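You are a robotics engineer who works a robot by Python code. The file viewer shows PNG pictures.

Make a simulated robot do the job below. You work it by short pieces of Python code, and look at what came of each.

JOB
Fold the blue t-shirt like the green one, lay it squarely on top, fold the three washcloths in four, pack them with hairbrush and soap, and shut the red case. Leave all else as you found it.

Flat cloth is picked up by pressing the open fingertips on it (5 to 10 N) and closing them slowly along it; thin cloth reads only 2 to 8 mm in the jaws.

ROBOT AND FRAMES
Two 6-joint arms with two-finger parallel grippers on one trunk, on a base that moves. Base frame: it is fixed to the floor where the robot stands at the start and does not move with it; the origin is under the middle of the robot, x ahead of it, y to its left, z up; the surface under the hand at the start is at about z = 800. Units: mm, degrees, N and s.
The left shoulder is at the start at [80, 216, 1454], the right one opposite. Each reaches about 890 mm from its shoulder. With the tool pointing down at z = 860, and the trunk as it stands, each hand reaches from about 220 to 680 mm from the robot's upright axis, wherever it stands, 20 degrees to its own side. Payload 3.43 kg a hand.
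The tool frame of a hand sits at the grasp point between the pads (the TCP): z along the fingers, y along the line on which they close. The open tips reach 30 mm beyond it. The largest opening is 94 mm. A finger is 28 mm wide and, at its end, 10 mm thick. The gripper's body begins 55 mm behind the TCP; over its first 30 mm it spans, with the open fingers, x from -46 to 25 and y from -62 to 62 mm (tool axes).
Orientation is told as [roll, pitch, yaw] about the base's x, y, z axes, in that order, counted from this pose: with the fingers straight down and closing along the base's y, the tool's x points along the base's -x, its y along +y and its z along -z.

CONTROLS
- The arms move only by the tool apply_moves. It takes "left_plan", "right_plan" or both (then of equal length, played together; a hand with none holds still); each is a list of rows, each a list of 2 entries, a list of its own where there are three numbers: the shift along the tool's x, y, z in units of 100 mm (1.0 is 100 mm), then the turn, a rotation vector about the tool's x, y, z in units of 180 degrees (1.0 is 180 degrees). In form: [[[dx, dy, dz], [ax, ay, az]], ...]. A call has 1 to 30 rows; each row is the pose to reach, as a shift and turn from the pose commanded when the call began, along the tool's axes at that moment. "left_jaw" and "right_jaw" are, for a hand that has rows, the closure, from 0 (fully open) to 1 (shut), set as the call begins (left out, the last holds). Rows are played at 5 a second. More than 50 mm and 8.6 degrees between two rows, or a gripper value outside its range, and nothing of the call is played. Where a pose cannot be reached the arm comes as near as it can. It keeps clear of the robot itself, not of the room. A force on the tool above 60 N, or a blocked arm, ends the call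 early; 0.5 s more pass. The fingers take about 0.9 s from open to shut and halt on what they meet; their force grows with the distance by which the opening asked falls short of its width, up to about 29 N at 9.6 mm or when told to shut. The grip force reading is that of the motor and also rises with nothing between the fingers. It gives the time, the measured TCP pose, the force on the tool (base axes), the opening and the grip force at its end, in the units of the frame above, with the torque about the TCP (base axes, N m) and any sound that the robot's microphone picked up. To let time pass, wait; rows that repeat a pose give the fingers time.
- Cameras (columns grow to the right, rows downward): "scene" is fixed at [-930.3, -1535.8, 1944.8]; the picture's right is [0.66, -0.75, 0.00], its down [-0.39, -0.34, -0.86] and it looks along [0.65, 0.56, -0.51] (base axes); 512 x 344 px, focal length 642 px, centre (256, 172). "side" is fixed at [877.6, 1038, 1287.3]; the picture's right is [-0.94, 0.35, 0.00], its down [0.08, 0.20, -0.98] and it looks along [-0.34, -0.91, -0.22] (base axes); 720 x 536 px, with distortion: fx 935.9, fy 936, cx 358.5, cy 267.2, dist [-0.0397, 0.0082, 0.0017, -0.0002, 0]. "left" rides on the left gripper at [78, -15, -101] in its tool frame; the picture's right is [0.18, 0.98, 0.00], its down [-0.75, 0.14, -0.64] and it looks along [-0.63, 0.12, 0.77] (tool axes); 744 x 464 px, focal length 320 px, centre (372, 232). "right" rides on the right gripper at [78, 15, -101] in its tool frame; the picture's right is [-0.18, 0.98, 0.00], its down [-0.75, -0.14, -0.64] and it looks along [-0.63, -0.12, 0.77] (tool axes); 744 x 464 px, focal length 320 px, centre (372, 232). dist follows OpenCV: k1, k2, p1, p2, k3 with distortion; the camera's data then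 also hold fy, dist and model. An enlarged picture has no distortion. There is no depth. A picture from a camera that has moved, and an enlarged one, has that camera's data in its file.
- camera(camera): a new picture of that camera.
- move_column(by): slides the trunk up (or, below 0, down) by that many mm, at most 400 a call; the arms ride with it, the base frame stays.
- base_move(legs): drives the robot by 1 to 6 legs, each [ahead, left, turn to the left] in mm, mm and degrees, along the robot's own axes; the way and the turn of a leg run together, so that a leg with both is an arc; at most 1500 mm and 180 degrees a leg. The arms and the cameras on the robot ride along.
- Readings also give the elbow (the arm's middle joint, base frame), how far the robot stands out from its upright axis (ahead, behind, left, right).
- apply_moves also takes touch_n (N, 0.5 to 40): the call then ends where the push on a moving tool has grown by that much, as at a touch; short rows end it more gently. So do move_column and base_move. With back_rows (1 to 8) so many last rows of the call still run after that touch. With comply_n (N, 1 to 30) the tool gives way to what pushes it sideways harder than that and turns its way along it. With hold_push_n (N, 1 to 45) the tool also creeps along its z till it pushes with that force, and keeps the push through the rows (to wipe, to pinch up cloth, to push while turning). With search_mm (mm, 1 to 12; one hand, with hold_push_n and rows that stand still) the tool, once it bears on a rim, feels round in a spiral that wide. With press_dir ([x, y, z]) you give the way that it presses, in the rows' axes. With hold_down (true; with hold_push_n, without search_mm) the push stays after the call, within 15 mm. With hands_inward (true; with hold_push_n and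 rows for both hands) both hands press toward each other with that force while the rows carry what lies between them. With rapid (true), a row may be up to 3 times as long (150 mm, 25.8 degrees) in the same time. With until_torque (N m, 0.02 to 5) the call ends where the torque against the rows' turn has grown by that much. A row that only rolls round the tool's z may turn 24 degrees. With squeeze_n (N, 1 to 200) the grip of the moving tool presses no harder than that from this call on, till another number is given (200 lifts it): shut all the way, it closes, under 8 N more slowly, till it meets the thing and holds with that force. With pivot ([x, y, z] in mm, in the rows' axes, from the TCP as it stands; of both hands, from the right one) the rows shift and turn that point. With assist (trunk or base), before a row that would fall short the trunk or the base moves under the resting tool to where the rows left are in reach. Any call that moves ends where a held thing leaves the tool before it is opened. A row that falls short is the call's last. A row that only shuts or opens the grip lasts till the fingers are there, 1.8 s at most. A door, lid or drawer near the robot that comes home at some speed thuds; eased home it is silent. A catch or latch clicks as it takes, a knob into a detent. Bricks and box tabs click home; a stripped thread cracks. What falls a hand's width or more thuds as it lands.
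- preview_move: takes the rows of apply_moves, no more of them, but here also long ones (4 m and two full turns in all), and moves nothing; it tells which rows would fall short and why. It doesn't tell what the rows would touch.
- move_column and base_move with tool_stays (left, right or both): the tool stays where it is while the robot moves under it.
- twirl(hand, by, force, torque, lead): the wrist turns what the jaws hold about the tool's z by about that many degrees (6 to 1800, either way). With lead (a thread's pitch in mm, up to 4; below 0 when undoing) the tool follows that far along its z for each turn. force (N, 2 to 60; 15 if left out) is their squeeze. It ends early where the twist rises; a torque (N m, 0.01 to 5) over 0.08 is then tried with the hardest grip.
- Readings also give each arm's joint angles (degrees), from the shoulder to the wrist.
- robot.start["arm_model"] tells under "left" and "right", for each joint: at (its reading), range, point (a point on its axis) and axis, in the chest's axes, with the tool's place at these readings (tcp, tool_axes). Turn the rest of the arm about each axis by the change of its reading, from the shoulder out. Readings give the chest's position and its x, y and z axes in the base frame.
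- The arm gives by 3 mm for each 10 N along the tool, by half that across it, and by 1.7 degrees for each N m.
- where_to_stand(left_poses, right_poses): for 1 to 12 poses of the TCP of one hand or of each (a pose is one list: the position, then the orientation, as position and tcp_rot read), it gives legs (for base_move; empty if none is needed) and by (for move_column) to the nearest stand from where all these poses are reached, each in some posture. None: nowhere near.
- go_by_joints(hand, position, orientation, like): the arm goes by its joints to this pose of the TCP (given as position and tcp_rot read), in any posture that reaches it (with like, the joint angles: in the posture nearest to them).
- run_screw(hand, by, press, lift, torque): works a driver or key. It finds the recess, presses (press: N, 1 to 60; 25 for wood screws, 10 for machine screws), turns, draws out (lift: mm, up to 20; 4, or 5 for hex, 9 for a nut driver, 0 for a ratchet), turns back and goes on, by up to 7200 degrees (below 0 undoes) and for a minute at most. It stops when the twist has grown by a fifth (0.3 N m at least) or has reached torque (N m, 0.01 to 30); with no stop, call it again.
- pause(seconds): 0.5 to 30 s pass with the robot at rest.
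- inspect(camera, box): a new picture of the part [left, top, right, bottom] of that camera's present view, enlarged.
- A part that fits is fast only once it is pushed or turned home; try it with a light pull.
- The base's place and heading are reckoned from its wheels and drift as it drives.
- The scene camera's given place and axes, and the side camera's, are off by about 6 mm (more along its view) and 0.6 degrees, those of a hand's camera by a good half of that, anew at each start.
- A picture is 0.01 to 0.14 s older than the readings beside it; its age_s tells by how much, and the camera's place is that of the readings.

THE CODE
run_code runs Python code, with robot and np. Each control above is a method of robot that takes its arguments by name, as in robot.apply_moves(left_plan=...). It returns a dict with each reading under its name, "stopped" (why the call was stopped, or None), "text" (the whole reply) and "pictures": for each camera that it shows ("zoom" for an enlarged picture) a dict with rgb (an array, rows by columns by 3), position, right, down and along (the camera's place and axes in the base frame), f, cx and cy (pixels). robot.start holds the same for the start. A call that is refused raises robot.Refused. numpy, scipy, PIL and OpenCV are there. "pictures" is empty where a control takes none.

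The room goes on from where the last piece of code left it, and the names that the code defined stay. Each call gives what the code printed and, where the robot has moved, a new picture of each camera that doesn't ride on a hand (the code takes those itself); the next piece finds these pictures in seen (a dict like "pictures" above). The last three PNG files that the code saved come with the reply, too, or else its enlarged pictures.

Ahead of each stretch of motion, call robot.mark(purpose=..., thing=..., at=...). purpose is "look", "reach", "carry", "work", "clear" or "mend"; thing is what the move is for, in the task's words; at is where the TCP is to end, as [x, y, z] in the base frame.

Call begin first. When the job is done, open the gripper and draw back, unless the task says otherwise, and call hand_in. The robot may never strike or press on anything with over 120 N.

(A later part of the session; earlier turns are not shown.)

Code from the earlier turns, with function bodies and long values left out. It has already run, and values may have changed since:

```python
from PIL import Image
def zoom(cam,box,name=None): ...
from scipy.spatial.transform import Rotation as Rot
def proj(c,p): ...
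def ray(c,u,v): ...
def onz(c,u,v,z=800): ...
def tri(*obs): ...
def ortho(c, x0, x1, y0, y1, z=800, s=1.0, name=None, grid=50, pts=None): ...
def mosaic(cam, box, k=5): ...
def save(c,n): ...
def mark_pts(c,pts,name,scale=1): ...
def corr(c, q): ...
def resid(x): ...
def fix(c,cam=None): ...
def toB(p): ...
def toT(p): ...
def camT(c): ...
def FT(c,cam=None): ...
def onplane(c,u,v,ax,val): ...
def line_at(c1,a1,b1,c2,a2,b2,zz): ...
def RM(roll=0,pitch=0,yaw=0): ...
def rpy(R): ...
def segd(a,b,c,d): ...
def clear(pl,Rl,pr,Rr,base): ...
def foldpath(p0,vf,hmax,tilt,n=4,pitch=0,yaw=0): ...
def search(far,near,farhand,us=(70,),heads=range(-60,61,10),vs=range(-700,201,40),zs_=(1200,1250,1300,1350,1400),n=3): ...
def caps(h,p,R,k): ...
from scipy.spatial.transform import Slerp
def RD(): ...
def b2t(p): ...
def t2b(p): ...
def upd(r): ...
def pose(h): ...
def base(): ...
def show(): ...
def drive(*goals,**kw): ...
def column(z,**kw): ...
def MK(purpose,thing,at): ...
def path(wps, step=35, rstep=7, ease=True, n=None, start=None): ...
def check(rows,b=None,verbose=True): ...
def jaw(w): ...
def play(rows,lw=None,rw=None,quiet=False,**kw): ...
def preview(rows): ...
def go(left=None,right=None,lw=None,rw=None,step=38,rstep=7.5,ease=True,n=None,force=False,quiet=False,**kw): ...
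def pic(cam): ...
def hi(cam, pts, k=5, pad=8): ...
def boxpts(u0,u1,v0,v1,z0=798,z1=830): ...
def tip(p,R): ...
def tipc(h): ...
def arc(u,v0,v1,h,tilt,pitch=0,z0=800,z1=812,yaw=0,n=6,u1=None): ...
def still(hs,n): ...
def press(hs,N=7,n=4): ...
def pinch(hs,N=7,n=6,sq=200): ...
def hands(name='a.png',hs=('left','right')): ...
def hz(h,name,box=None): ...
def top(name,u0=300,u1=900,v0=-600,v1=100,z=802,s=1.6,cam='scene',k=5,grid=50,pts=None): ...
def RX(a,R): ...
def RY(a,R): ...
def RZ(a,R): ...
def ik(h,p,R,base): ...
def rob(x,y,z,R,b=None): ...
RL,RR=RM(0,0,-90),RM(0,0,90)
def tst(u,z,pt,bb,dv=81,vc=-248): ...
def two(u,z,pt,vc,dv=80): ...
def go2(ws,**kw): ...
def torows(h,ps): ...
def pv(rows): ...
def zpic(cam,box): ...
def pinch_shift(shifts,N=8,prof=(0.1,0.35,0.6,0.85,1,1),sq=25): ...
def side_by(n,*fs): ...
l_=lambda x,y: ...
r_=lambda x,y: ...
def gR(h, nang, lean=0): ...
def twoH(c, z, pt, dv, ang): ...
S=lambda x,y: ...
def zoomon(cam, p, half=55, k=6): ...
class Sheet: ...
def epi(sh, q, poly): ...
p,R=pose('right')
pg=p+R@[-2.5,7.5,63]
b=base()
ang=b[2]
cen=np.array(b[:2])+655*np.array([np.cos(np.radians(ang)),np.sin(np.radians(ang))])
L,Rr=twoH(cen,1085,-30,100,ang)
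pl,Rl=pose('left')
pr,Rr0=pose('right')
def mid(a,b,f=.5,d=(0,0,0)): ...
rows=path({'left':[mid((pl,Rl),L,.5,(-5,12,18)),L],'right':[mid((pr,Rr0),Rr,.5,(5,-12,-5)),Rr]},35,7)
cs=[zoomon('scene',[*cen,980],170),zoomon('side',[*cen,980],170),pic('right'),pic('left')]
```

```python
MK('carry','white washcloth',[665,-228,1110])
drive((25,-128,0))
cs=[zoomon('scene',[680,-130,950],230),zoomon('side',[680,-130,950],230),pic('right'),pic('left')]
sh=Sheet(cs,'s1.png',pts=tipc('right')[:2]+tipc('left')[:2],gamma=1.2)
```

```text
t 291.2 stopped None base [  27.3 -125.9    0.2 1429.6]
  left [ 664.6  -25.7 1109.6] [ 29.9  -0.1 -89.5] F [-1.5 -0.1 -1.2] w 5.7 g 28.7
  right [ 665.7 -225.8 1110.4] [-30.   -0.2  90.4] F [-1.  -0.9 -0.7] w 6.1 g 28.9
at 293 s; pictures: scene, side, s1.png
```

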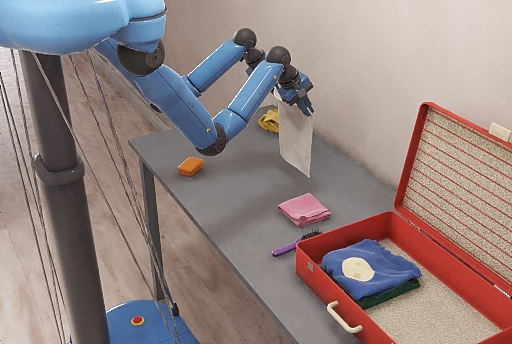

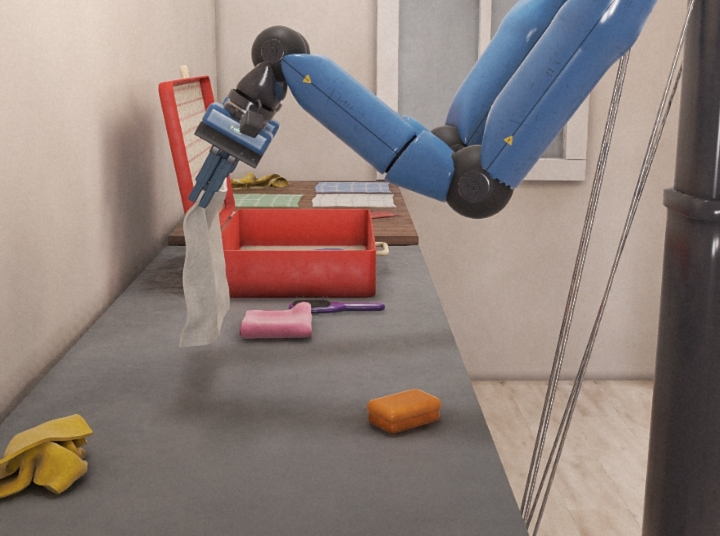

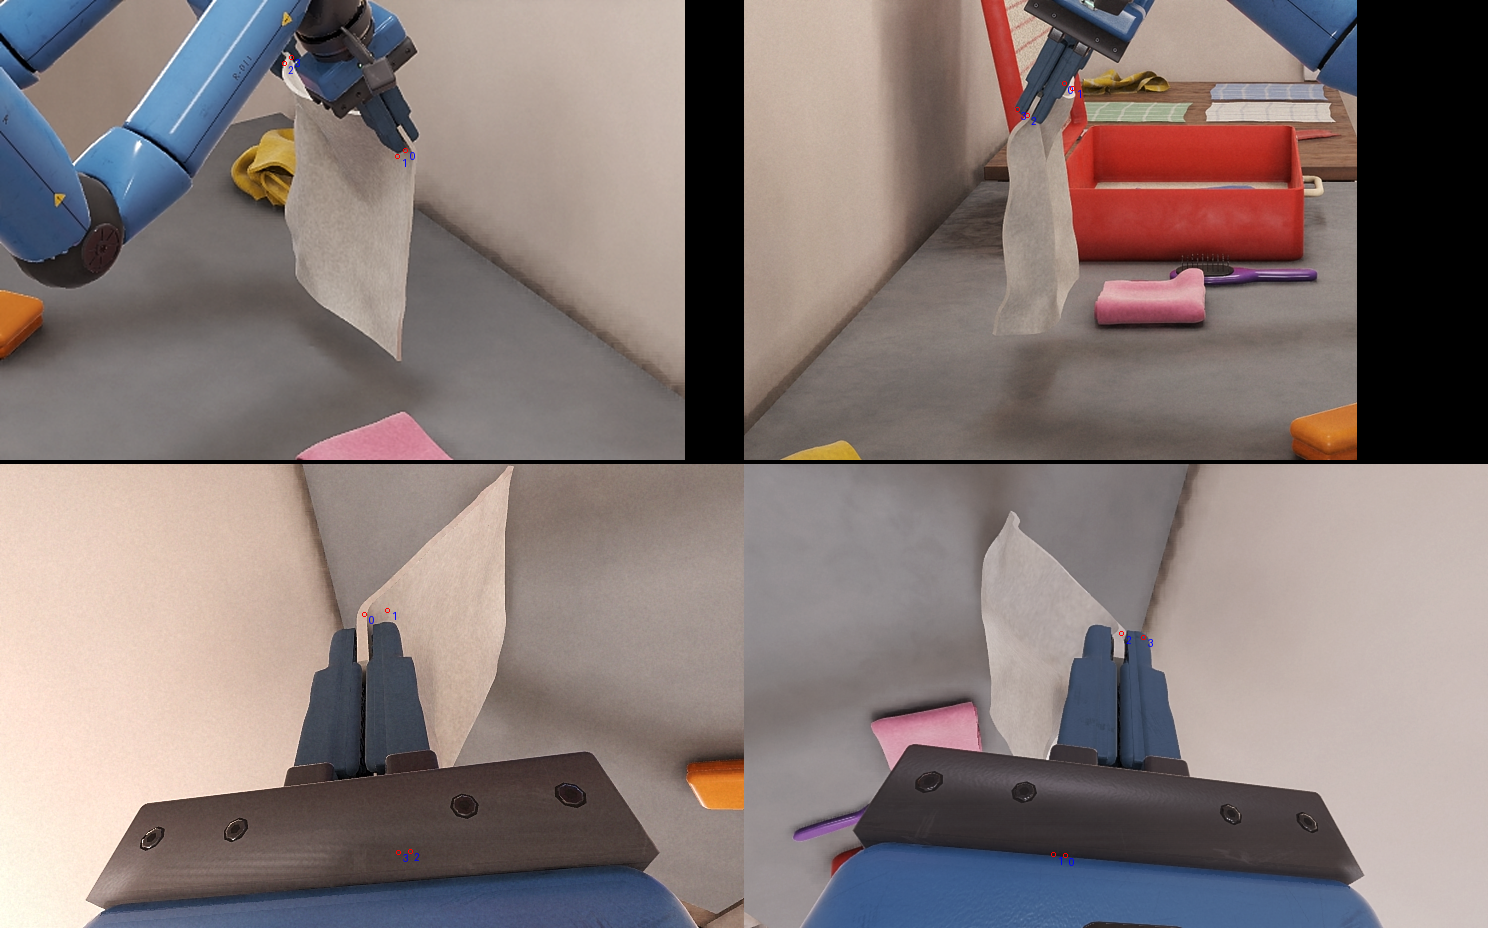

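```python
print('BR',sh.tri((400,360),(512,468)));print('BL',sh.tri((993,333),(1012,513)),sh.tri((297,278),(1012,513)))
cs=[zoomon('scene',[670,-60,1085],70),zoomon('side',[680,-26,1085],50),zoomon('scene',[680,-226,1085],50),zpic('left',[270,110,470,235])]
sh2=Sheet(cs,'s2.png',gamma=1.2)
```

```text
BR (array([ 667.6, -255.6,  867.4]), [1.7, 1.7])
BL (array([707.6, -14.7, 876. ]), [14.0, 14.0]) (array([698.5, -21.5, 841.3]), [4.6, 4.6])
at 293 s; pictures: s2.png
```

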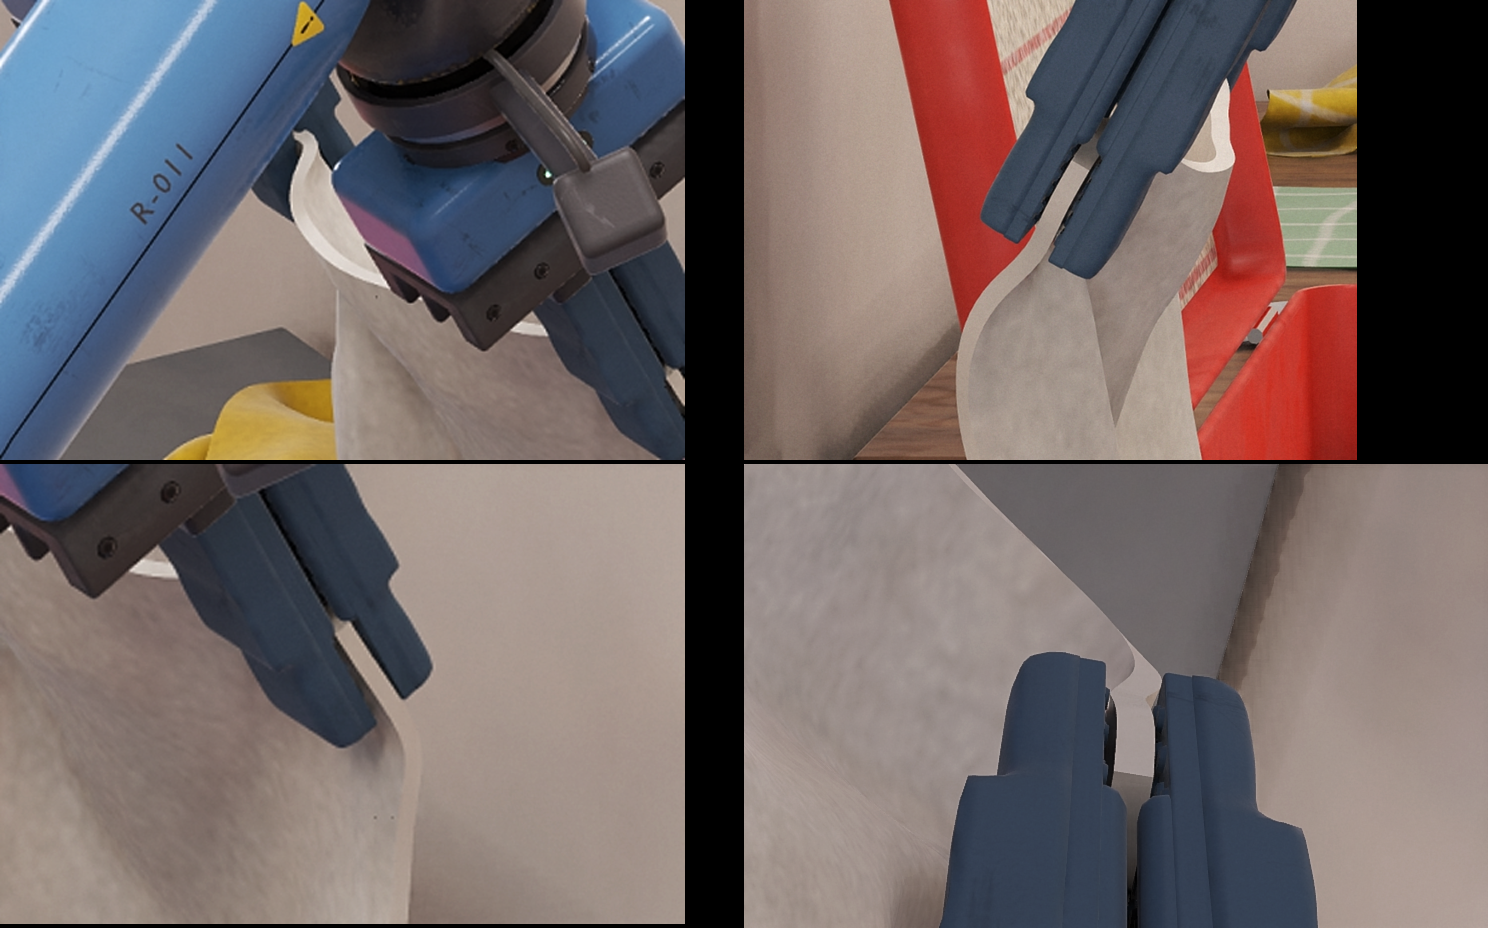

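```python
vc=-126
MK('work','white washcloth',two(440,835,-35,vc,106)[1][0])
go2([two(684,1052,-28,vc,104),two(672,1005,-28,vc,106),two(598,915,-32,vc,106),two(510,860,-35,vc,106),two(440,835,-35,vc,106)],step=26)
c=top('t1.png',380,760,-320,60,z=802,s=2.2)
cs=hands('h.png')
```

```text
rows 16 clear 114 reach 516 elbow z 1065 bad [] 
t 297.5 stopped None base [  27.1 -125.6    0.2 1429.6]
  left [421.8 -18.4 860.1] [ 34.7  -0.2 -89.8] F [-0.5  0.1 -1.2] w 5.8 g 28.7
  right [ 421.7 -231.6  860.8] [-34.7   0.2  90.2] F [-1.1 -1.4  1.7] w 6.1 g 28.6
at 298 s; pictures: scene, side, t1.png, h.png
```

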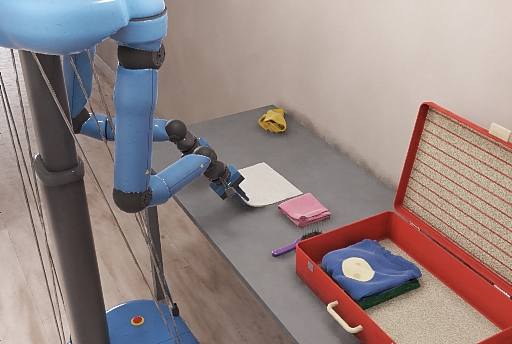

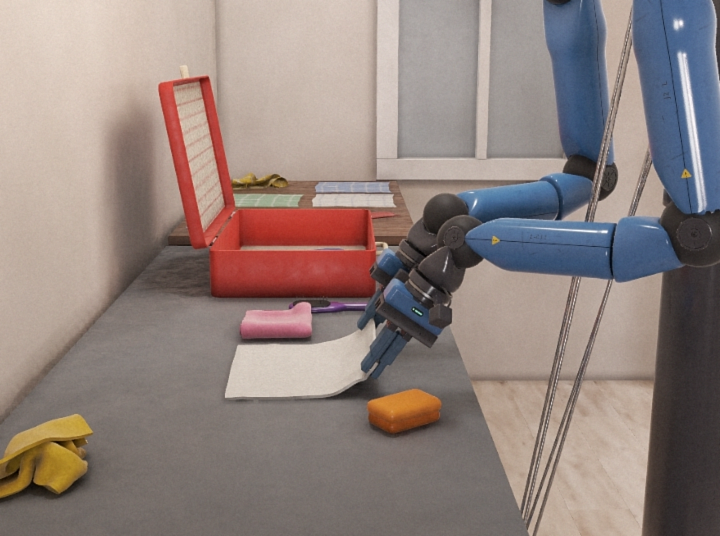

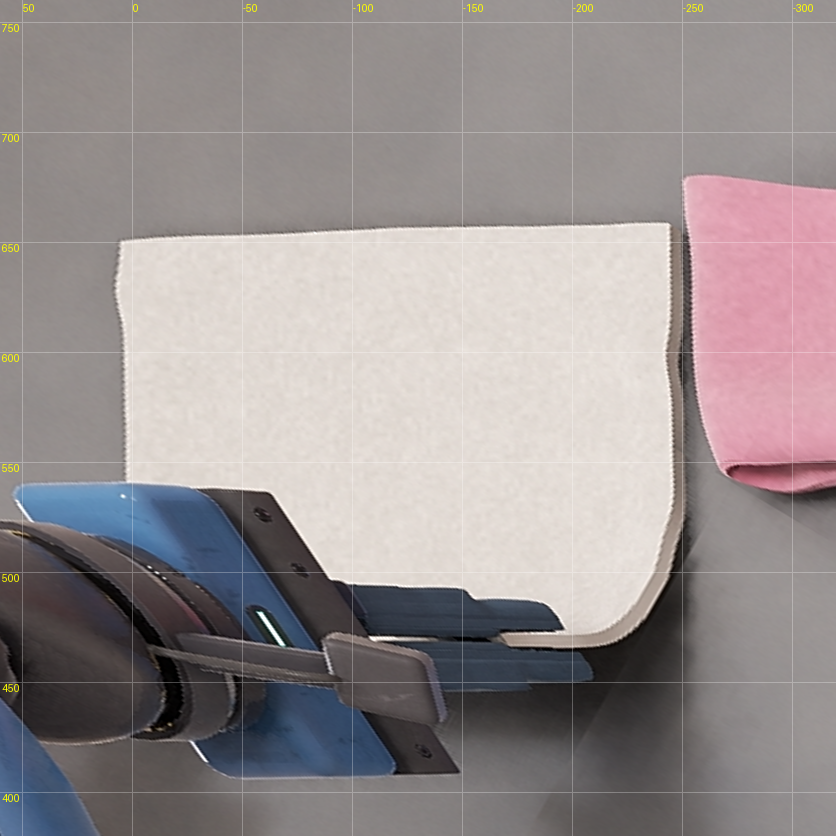

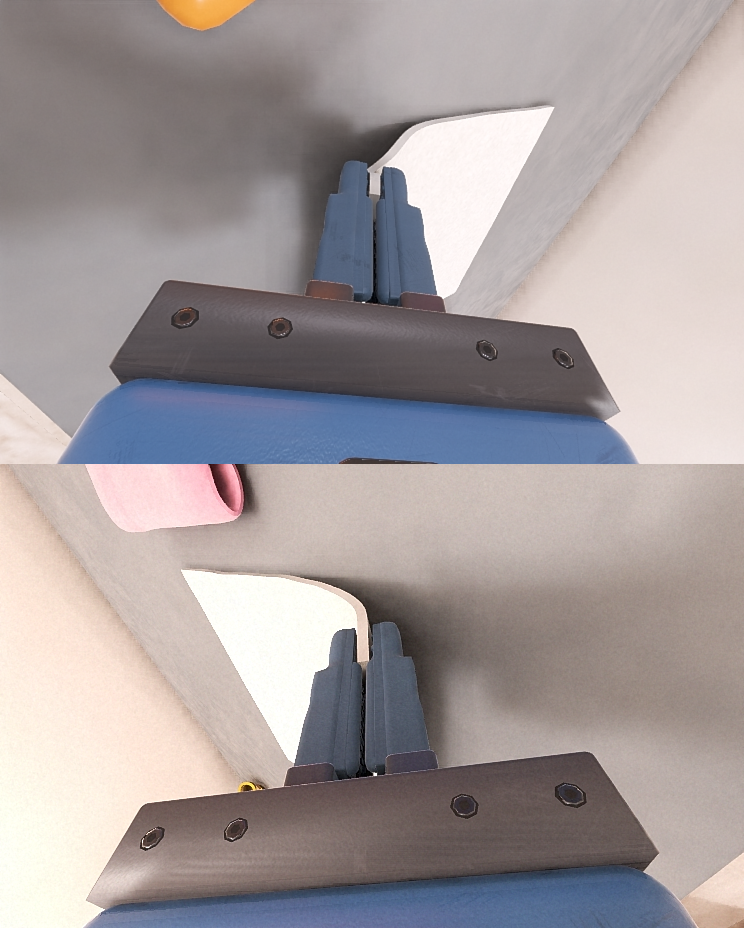

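```python
cl,cr=cs
print(onz(cl,554,107,803).round(1),onz(cr,181,570-464,803).round(1))
def tw(uL,uR,z,pt,vL=-17,vR=-231.5): return tip([uL,vL,z],RY(pt,RL)),tip([uR,vR,z],RY(pt,RR))
MK('work','white washcloth',tw(612,617,822,3)[1][0])
go2([tw(461,462,876,-25),tw(518,520,898,-14),tw(581,585,870,-4),tw(612,617,822,3)],step=26)
cs=[zoomon('scene',[610,-130,820],130),zoomon('side',[610,-10,820],70),pic('right'),pic('left')]
sh=Sheet(cs,'s1.png',gamma=1.3)
```

```text
[649.6   1.2 803. ] [ 654.2 -245.3  803. ]
rows 11 clear 124 reach 651 elbow z 1066 bad [] 
t 300.3 stopped None base [  27.1 -125.6    0.2 1429.6]
  left [614.  -17.7 853. ] [ -2.6   0.  -90.3] F [ 1.6 -1.7 -0.6] w 5.7 g 28.5
  right [ 618.4 -231.9  853.1] [ 2.8 -0.2 89.7] F [ 0.2  0.5 -0.2] w 5.5 g 28.8
at 300 s; pictures: scene, side, s1.png
```

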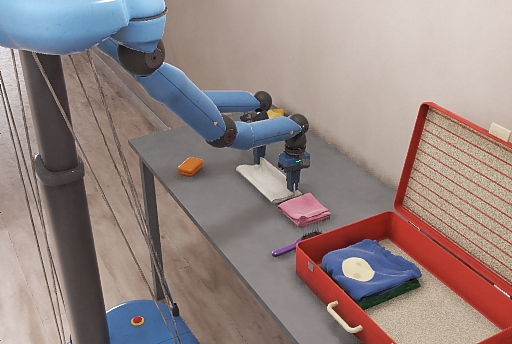

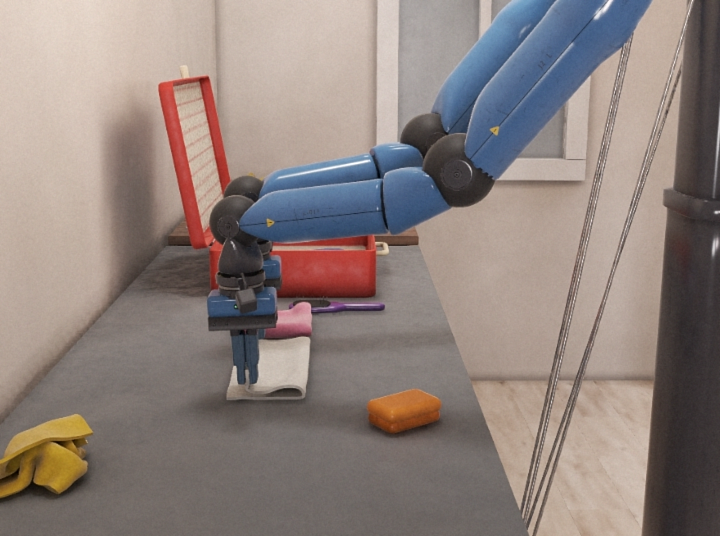

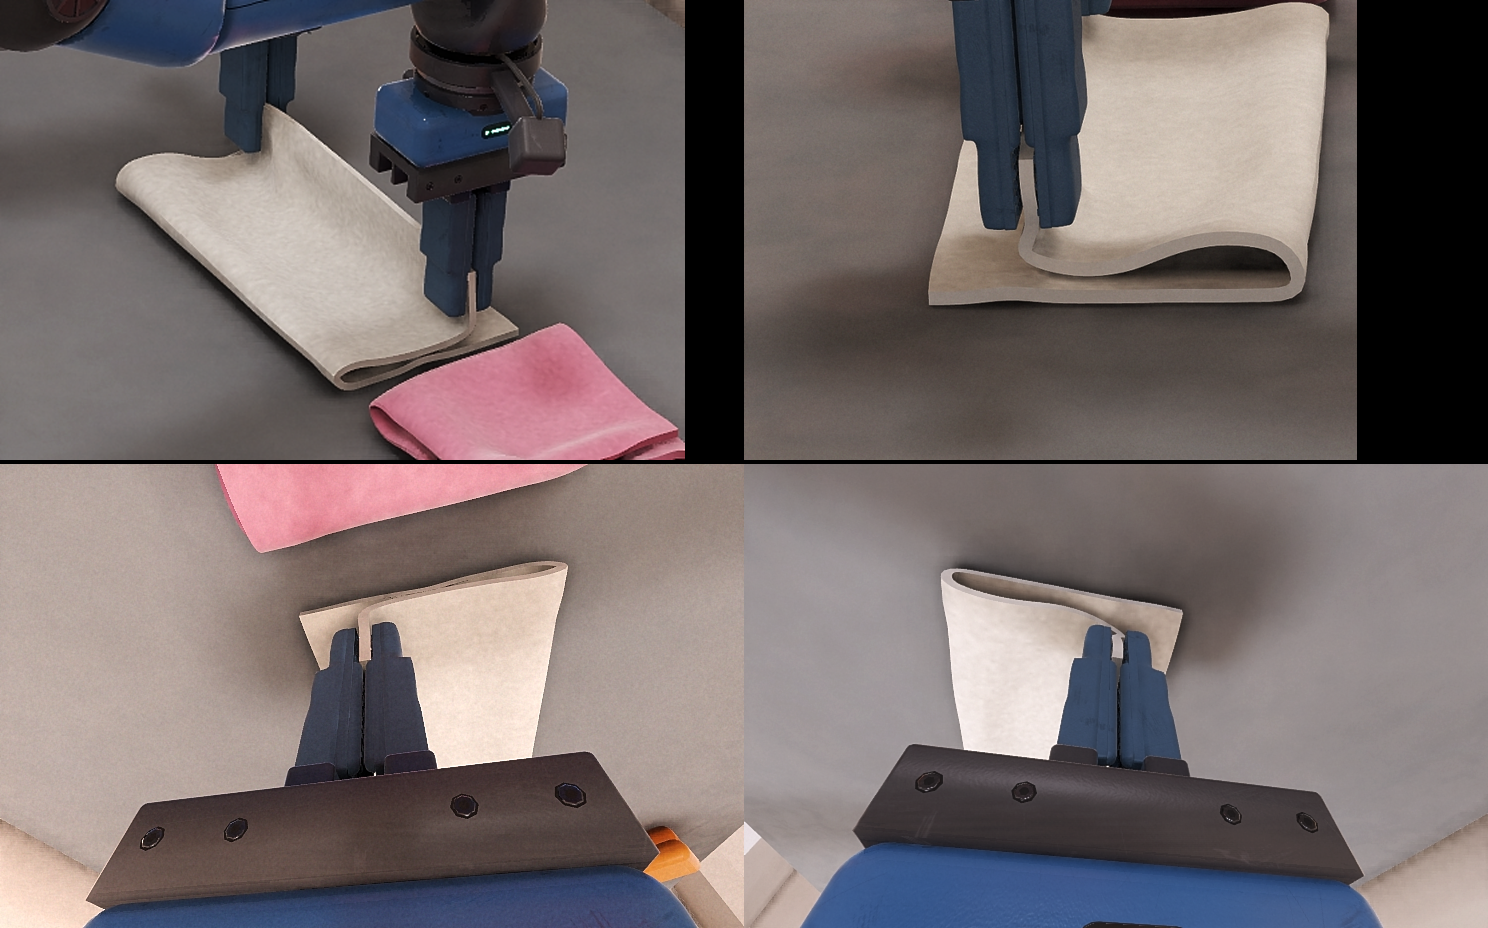

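```python
MK('clear','white washcloth',tw(622,627,880,0)[1][0])
go2([tw(613,618,819,3),tw(627,632,821,2),tw(633,638,840,0),tw(620,625,885,-4)],step=12,lw=36,rw=36)
cs=[zoomon('scene',[600,-130,810],130),zoomon('side',[600,-10,810],70),pic('right'),pic('left')]
sh=Sheet(cs,'s1.png',gamma=1.3)
c=top('t1.png',480,700,-300,50,z=808,s=2.6)
```

```text
rows 9 clear 125 reach 659 elbow z 1118 bad [] 
t 302.7 stopped None base [  27.1 -125.6    0.2 1429.6]
  left [617.9 -17.1 914.5] [  3.9   0.3 -89.8] F [ 1.2 -1.6 -2. ] w 35.7 g 0.0
  right [ 623.3 -231.4  914.8] [-4.1  0.3 90.2] F [ 1.1 -0.2  0.3] w 35.5 g 0.0
at 303 s; pictures: scene, side, s1.png, t1.png
```

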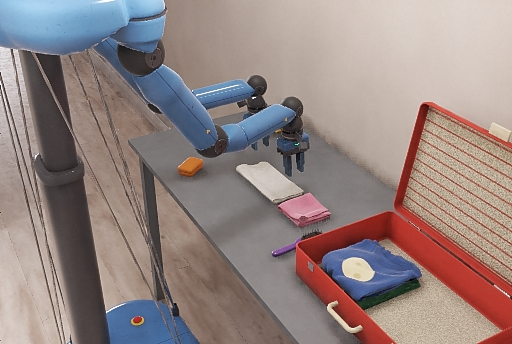

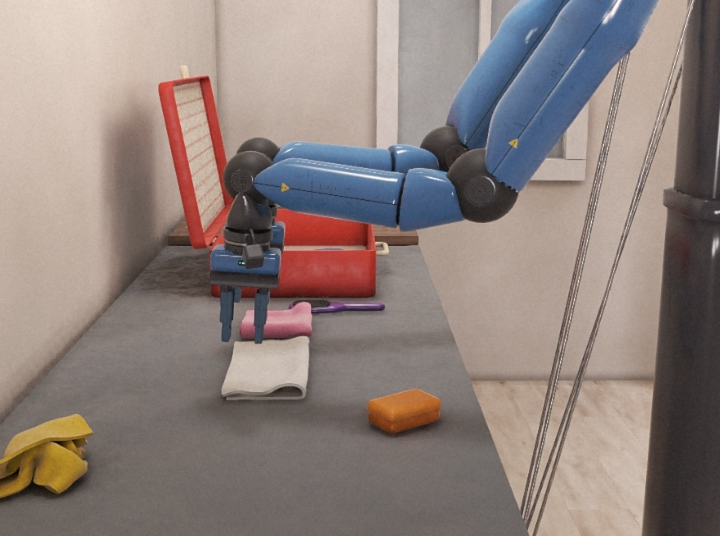

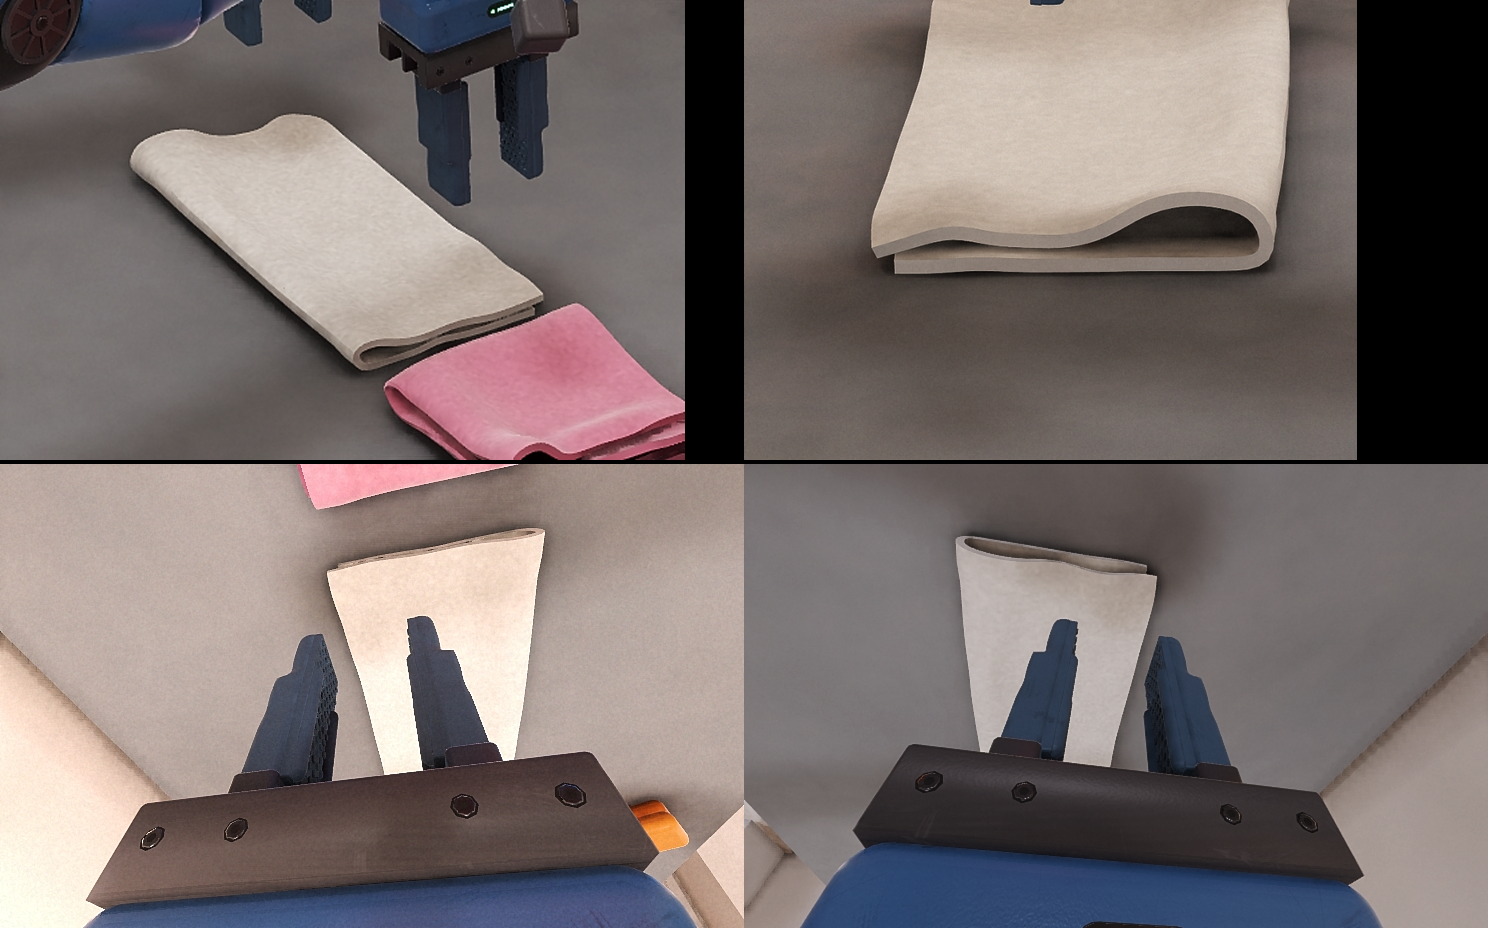

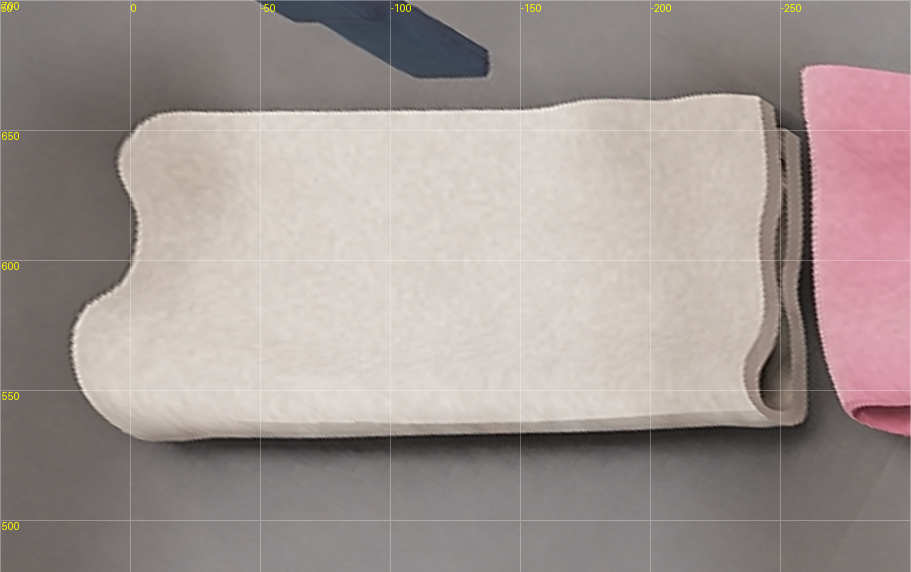

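```python
print('L bottom far',sh.tri((895,262),(1146,566)),'L top far',sh.tri((872,248),(1156,576)),'L fold',sh.tri((1276,235),(957,541)))
print('L top mid',sh.tri((1060,235),(1075,566)))
print('R bottom far',sh.tri((534,309),(338,566)),'R top far',sh.tri((541,293),(328,573)),'R fold',sh.tri((354,353),(545,532)))
ortho(cs[3],500,680,-100,40,803,3,'o1.png',25);ortho(cs[2],500,680,-290,-150,803,3,'o2.png',25)
Image.fromarray(np.hstack([np.array(Image.open(n)) for n in('o1.png','o2.png')])).save('o.png')
```

```text
L bottom far (array([644.9,   2.2, 804. ]), [0.9, 0.9]) L top far (array([652.3,  -2. , 806.8]), [0.9, 0.9]) L fold (array([531.9,  -0.1, 811.6]), [0.4, 0.4])
L top mid (array([598.1,  -3.2, 810.6]), [1.3, 1.3])
R bottom far (array([ 650. , -247.2,  805.3]), [2.8, 2.8]) R top far (array([ 655. , -246.4,  813.5]), [2.6, 2.6]) R fold (array([ 533.3, -251.4,  818.4]), [2.9, 2.9])
at 303 s; pictures: o1.png, o2.png, o.png
```

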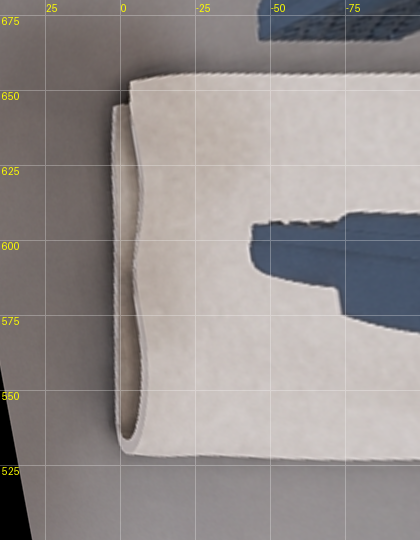

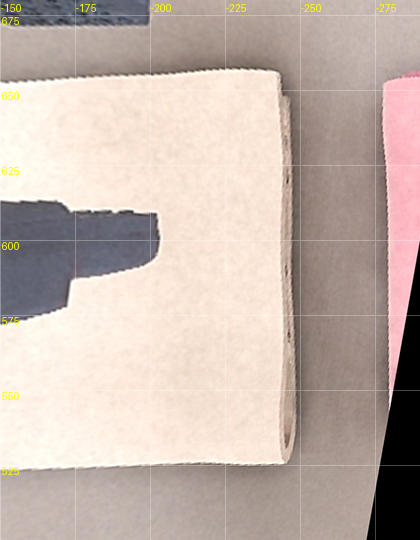

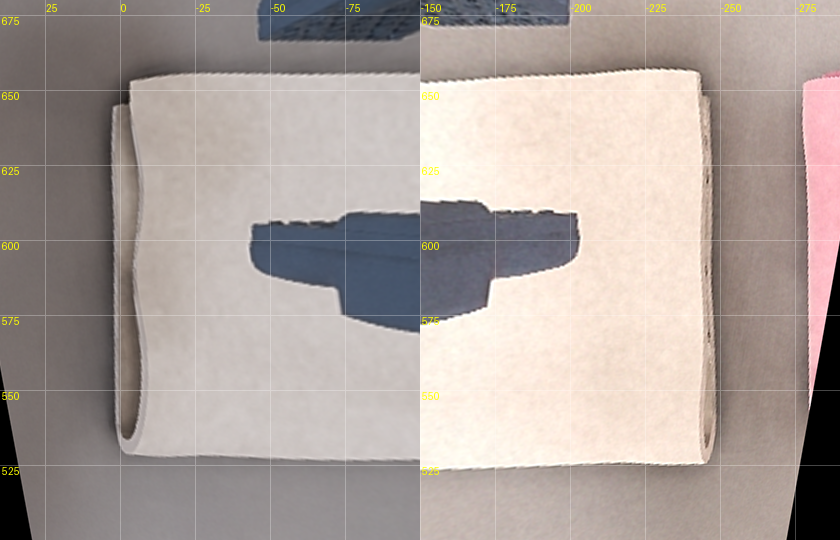

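```python
Rp=RX(-6,RM())
MK('reach','white washcloth',tip([591,-15,806],Rp)[0])
go(left=[tip([590,90,975],RY(-12,RL)),tip([560,215,1060],RY(-22,RL))],right=[tip([606,-140,905],RM(-3,0,48)),tip([591,-15,912],Rp)],rw=48)
column(1345)
cs=[zoomon('scene',[590,-20,820],80),zoomon('side',[590,-10,820],70),pic('right')]
sh=Sheet(cs,'s1.png',pts=tipc('right'),gamma=1.3)
ortho(cs[2],500,720,-120,60,806,3,'o1.png',25,pts=tipc('right'))
```

```text
rows 14 clear 124 reach 661 elbow z 1088 bad [] 
t 306.1 stopped None base [  27.1 -125.6    0.2 1429.6]
  left [ 549.3  215.6 1087.7] [ 21.8  -0.3 -90.1] F [ 0.2  0.4 -0.7] w 35.7 g 0.0
  right [591.2 -12.5 942.6] [-5.8  0.2 -0.2] F [-0.7 -0.   0. ] w 47.5 g 0.0
t 307.7 stopped None base [  27.1 -125.6    0.2 1344.9]
  left [ 548.9  215.7 1003.3] [ 21.8  -0.3 -90.1] F [ 0.5  0.1 -1.9] w 35.7 g 0.1
  right [591.2 -12.1 858.6] [-5.8  0.2 -0.1] F [ 0.9 -0.6 -0.2] w 47.5 g 0.1
at 308 s; pictures: scene, side, s1.png, o1.png
```

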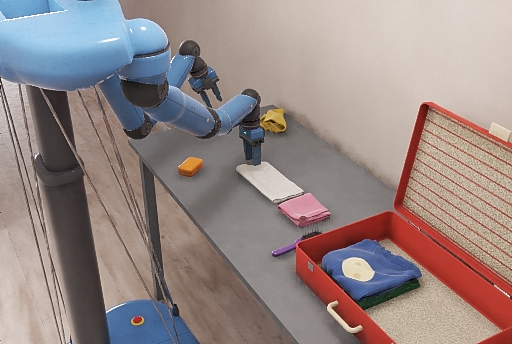

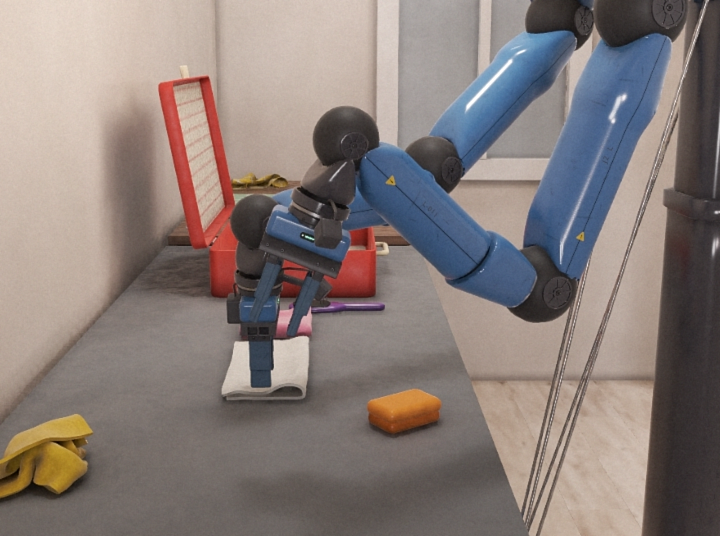

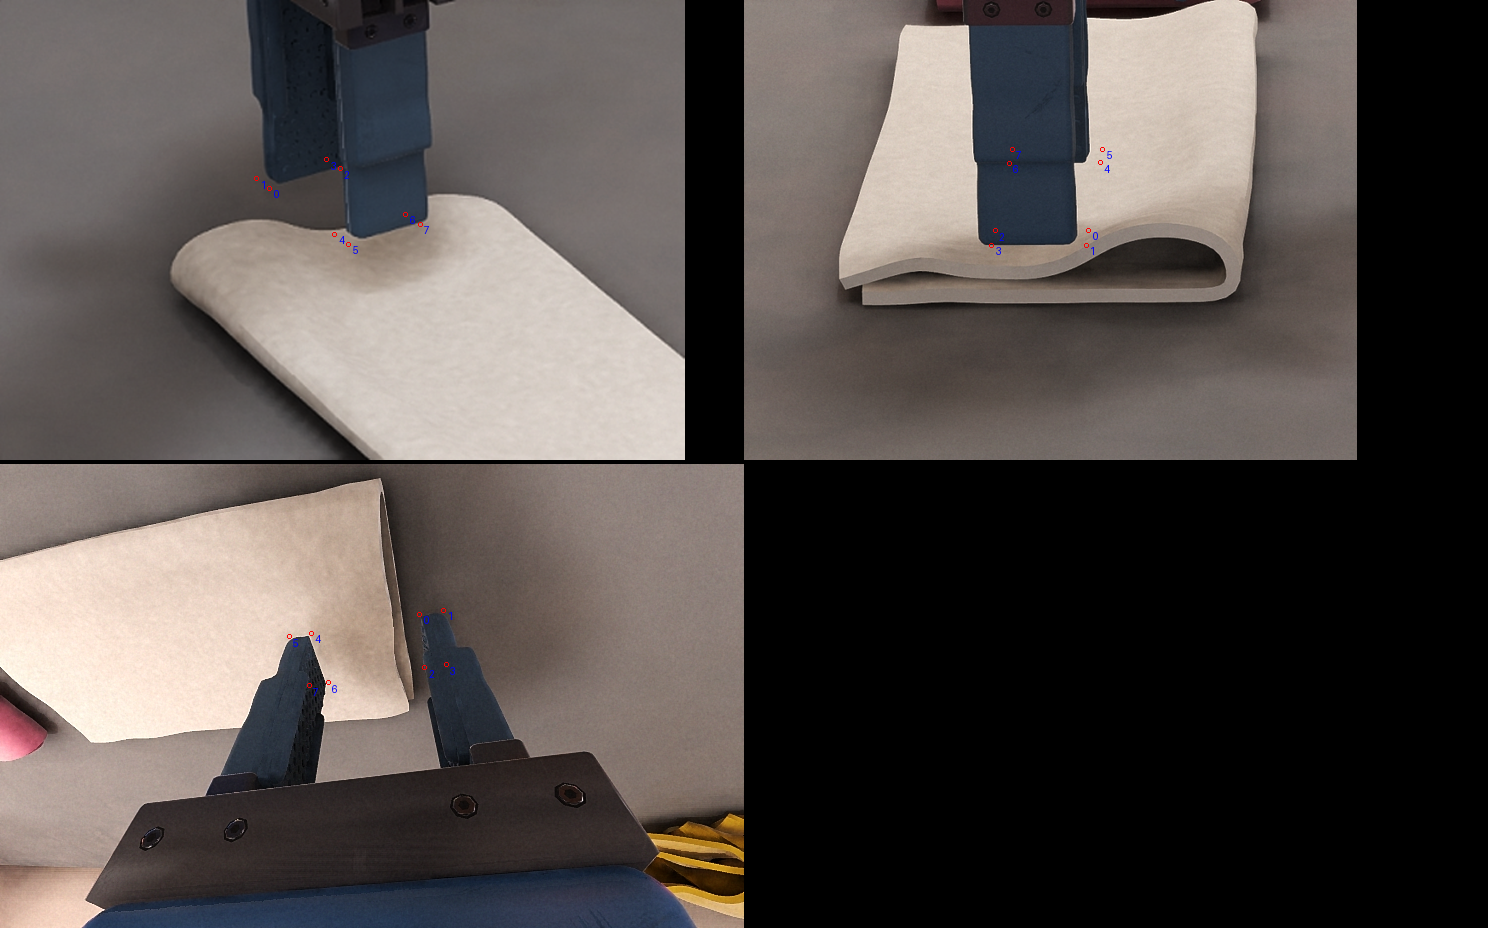

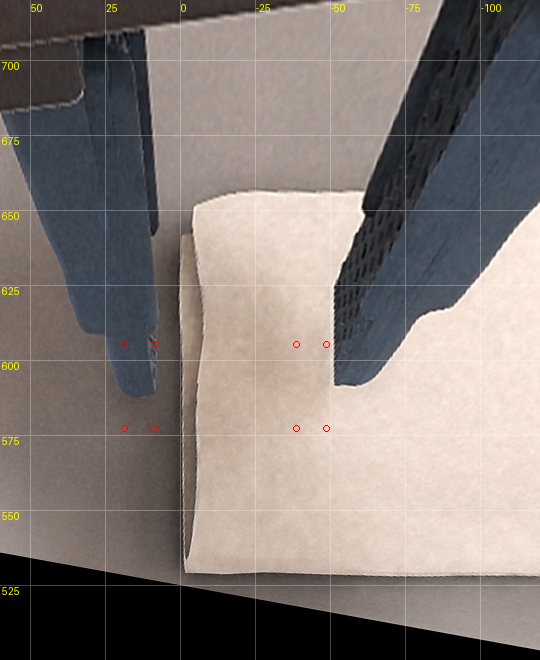

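```python
go(right=[tip([591,-15,805],Rp)],step=14,quiet=True)
press(['right'],8,3)
MK('work','white washcloth',tip([591,-33,803],Rp)[0])
pinch_shift({'right':[0,-18,0]},8)
cs=[zoomon('scene',[590,-30,820],80),zoomon('side',[590,-30,820],70),pic('right')]
sh=Sheet(cs,'s1.png',gamma=1.3)
```

```text
t 309.7 stopped None base [  27.1 -125.6    0.2 1345.1]
  left [ 548.4  215.8 1003.1] [ 21.8  -0.3 -90.1] F [ 0.5  0.2 -1.7] w 35.7 g 0.0
  right [590.6 -11.8 832.9] [-6.1 -0.3 -0.1] F [-2.7 -0.4  8. ] w 47.5 g 0.0
t 311.3 stopped None base [  27.1 -125.6    0.2 1345. ]
  left [ 548.1  215.3 1003.3] [ 21.8  -0.3 -90.1] F [ 0.6 -0.4 -1.6] w 35.7 g 0.0
  right [591.  -30.1 834. ] [-6.4 -0.4 -0.1] F [-0.7  0.6  8.3] w 11.5 g 18.2
at 311 s; pictures: scene, side, s1.png
```

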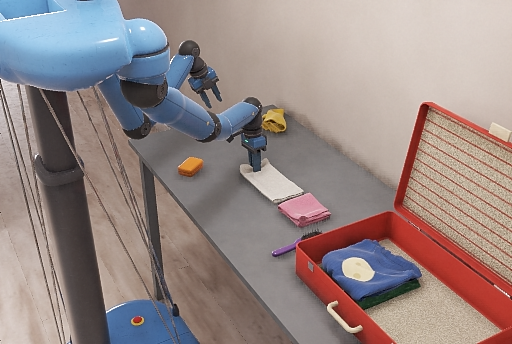

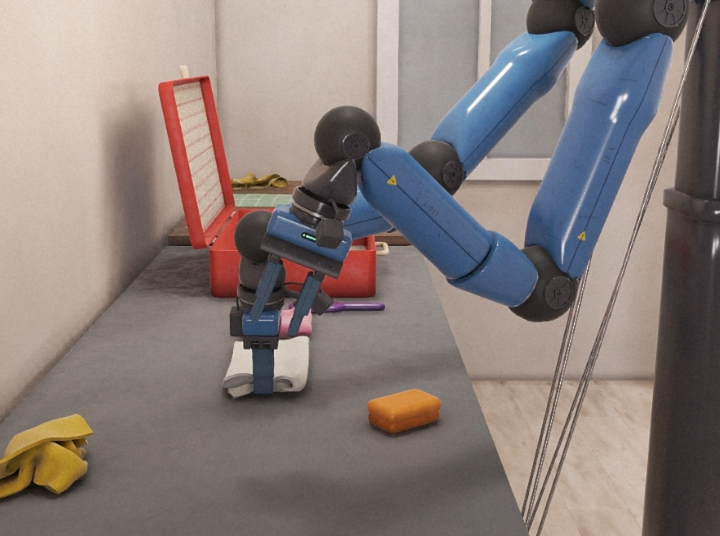

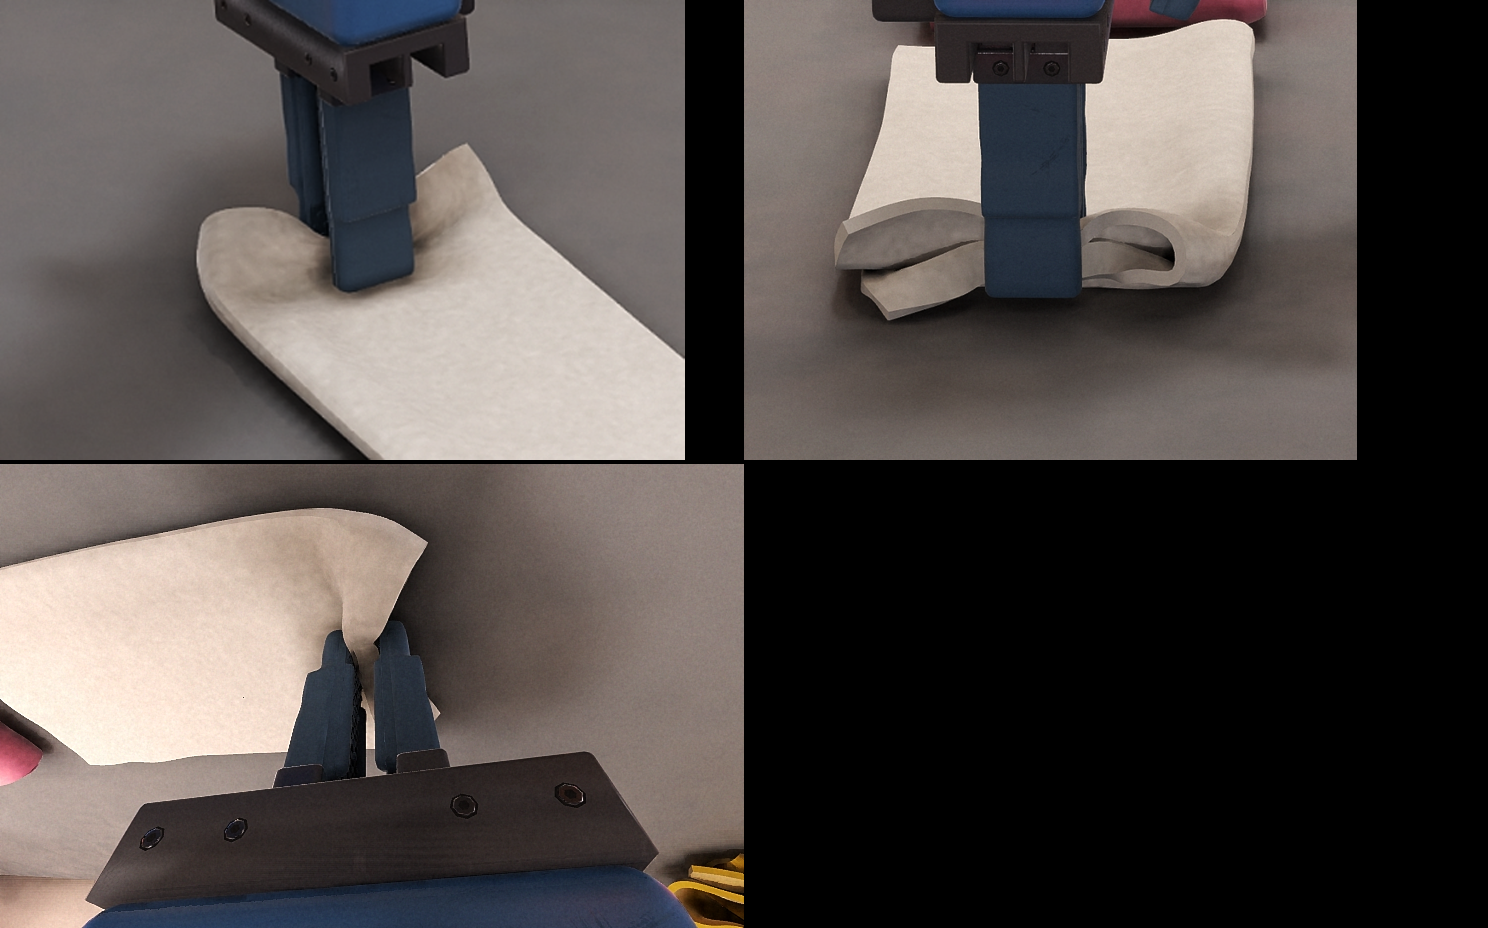

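```python
w=arc(591,-33,-204,68,32,z0=805,z1=826)
MK('work','white washcloth',w[-1][0])
go(right=w,step=26)
cs=[zoomon('scene',[590,-190,820],100),zoomon('side',[590,-190,820],90),pic('right')]
sh=Sheet(cs,'s1.png',gamma=1.3)
```

```text
rows 11 clear 159 reach 648 elbow z 1020 bad [] 
t 314.7 stopped None base [  27.1 -125.6    0.2 1344.9]
  left [ 548.9  215.7 1002.7] [ 21.8  -0.3 -90.1] F [ 0.3 -0.1 -1.5] w 35.7 g 0.1
  right [ 590.6 -220.8  845.3] [32.4  0.1  0.1] F [0.4 1.8 1.4] w 8.2 g 22.4
at 315 s; pictures: scene, side, s1.png
```

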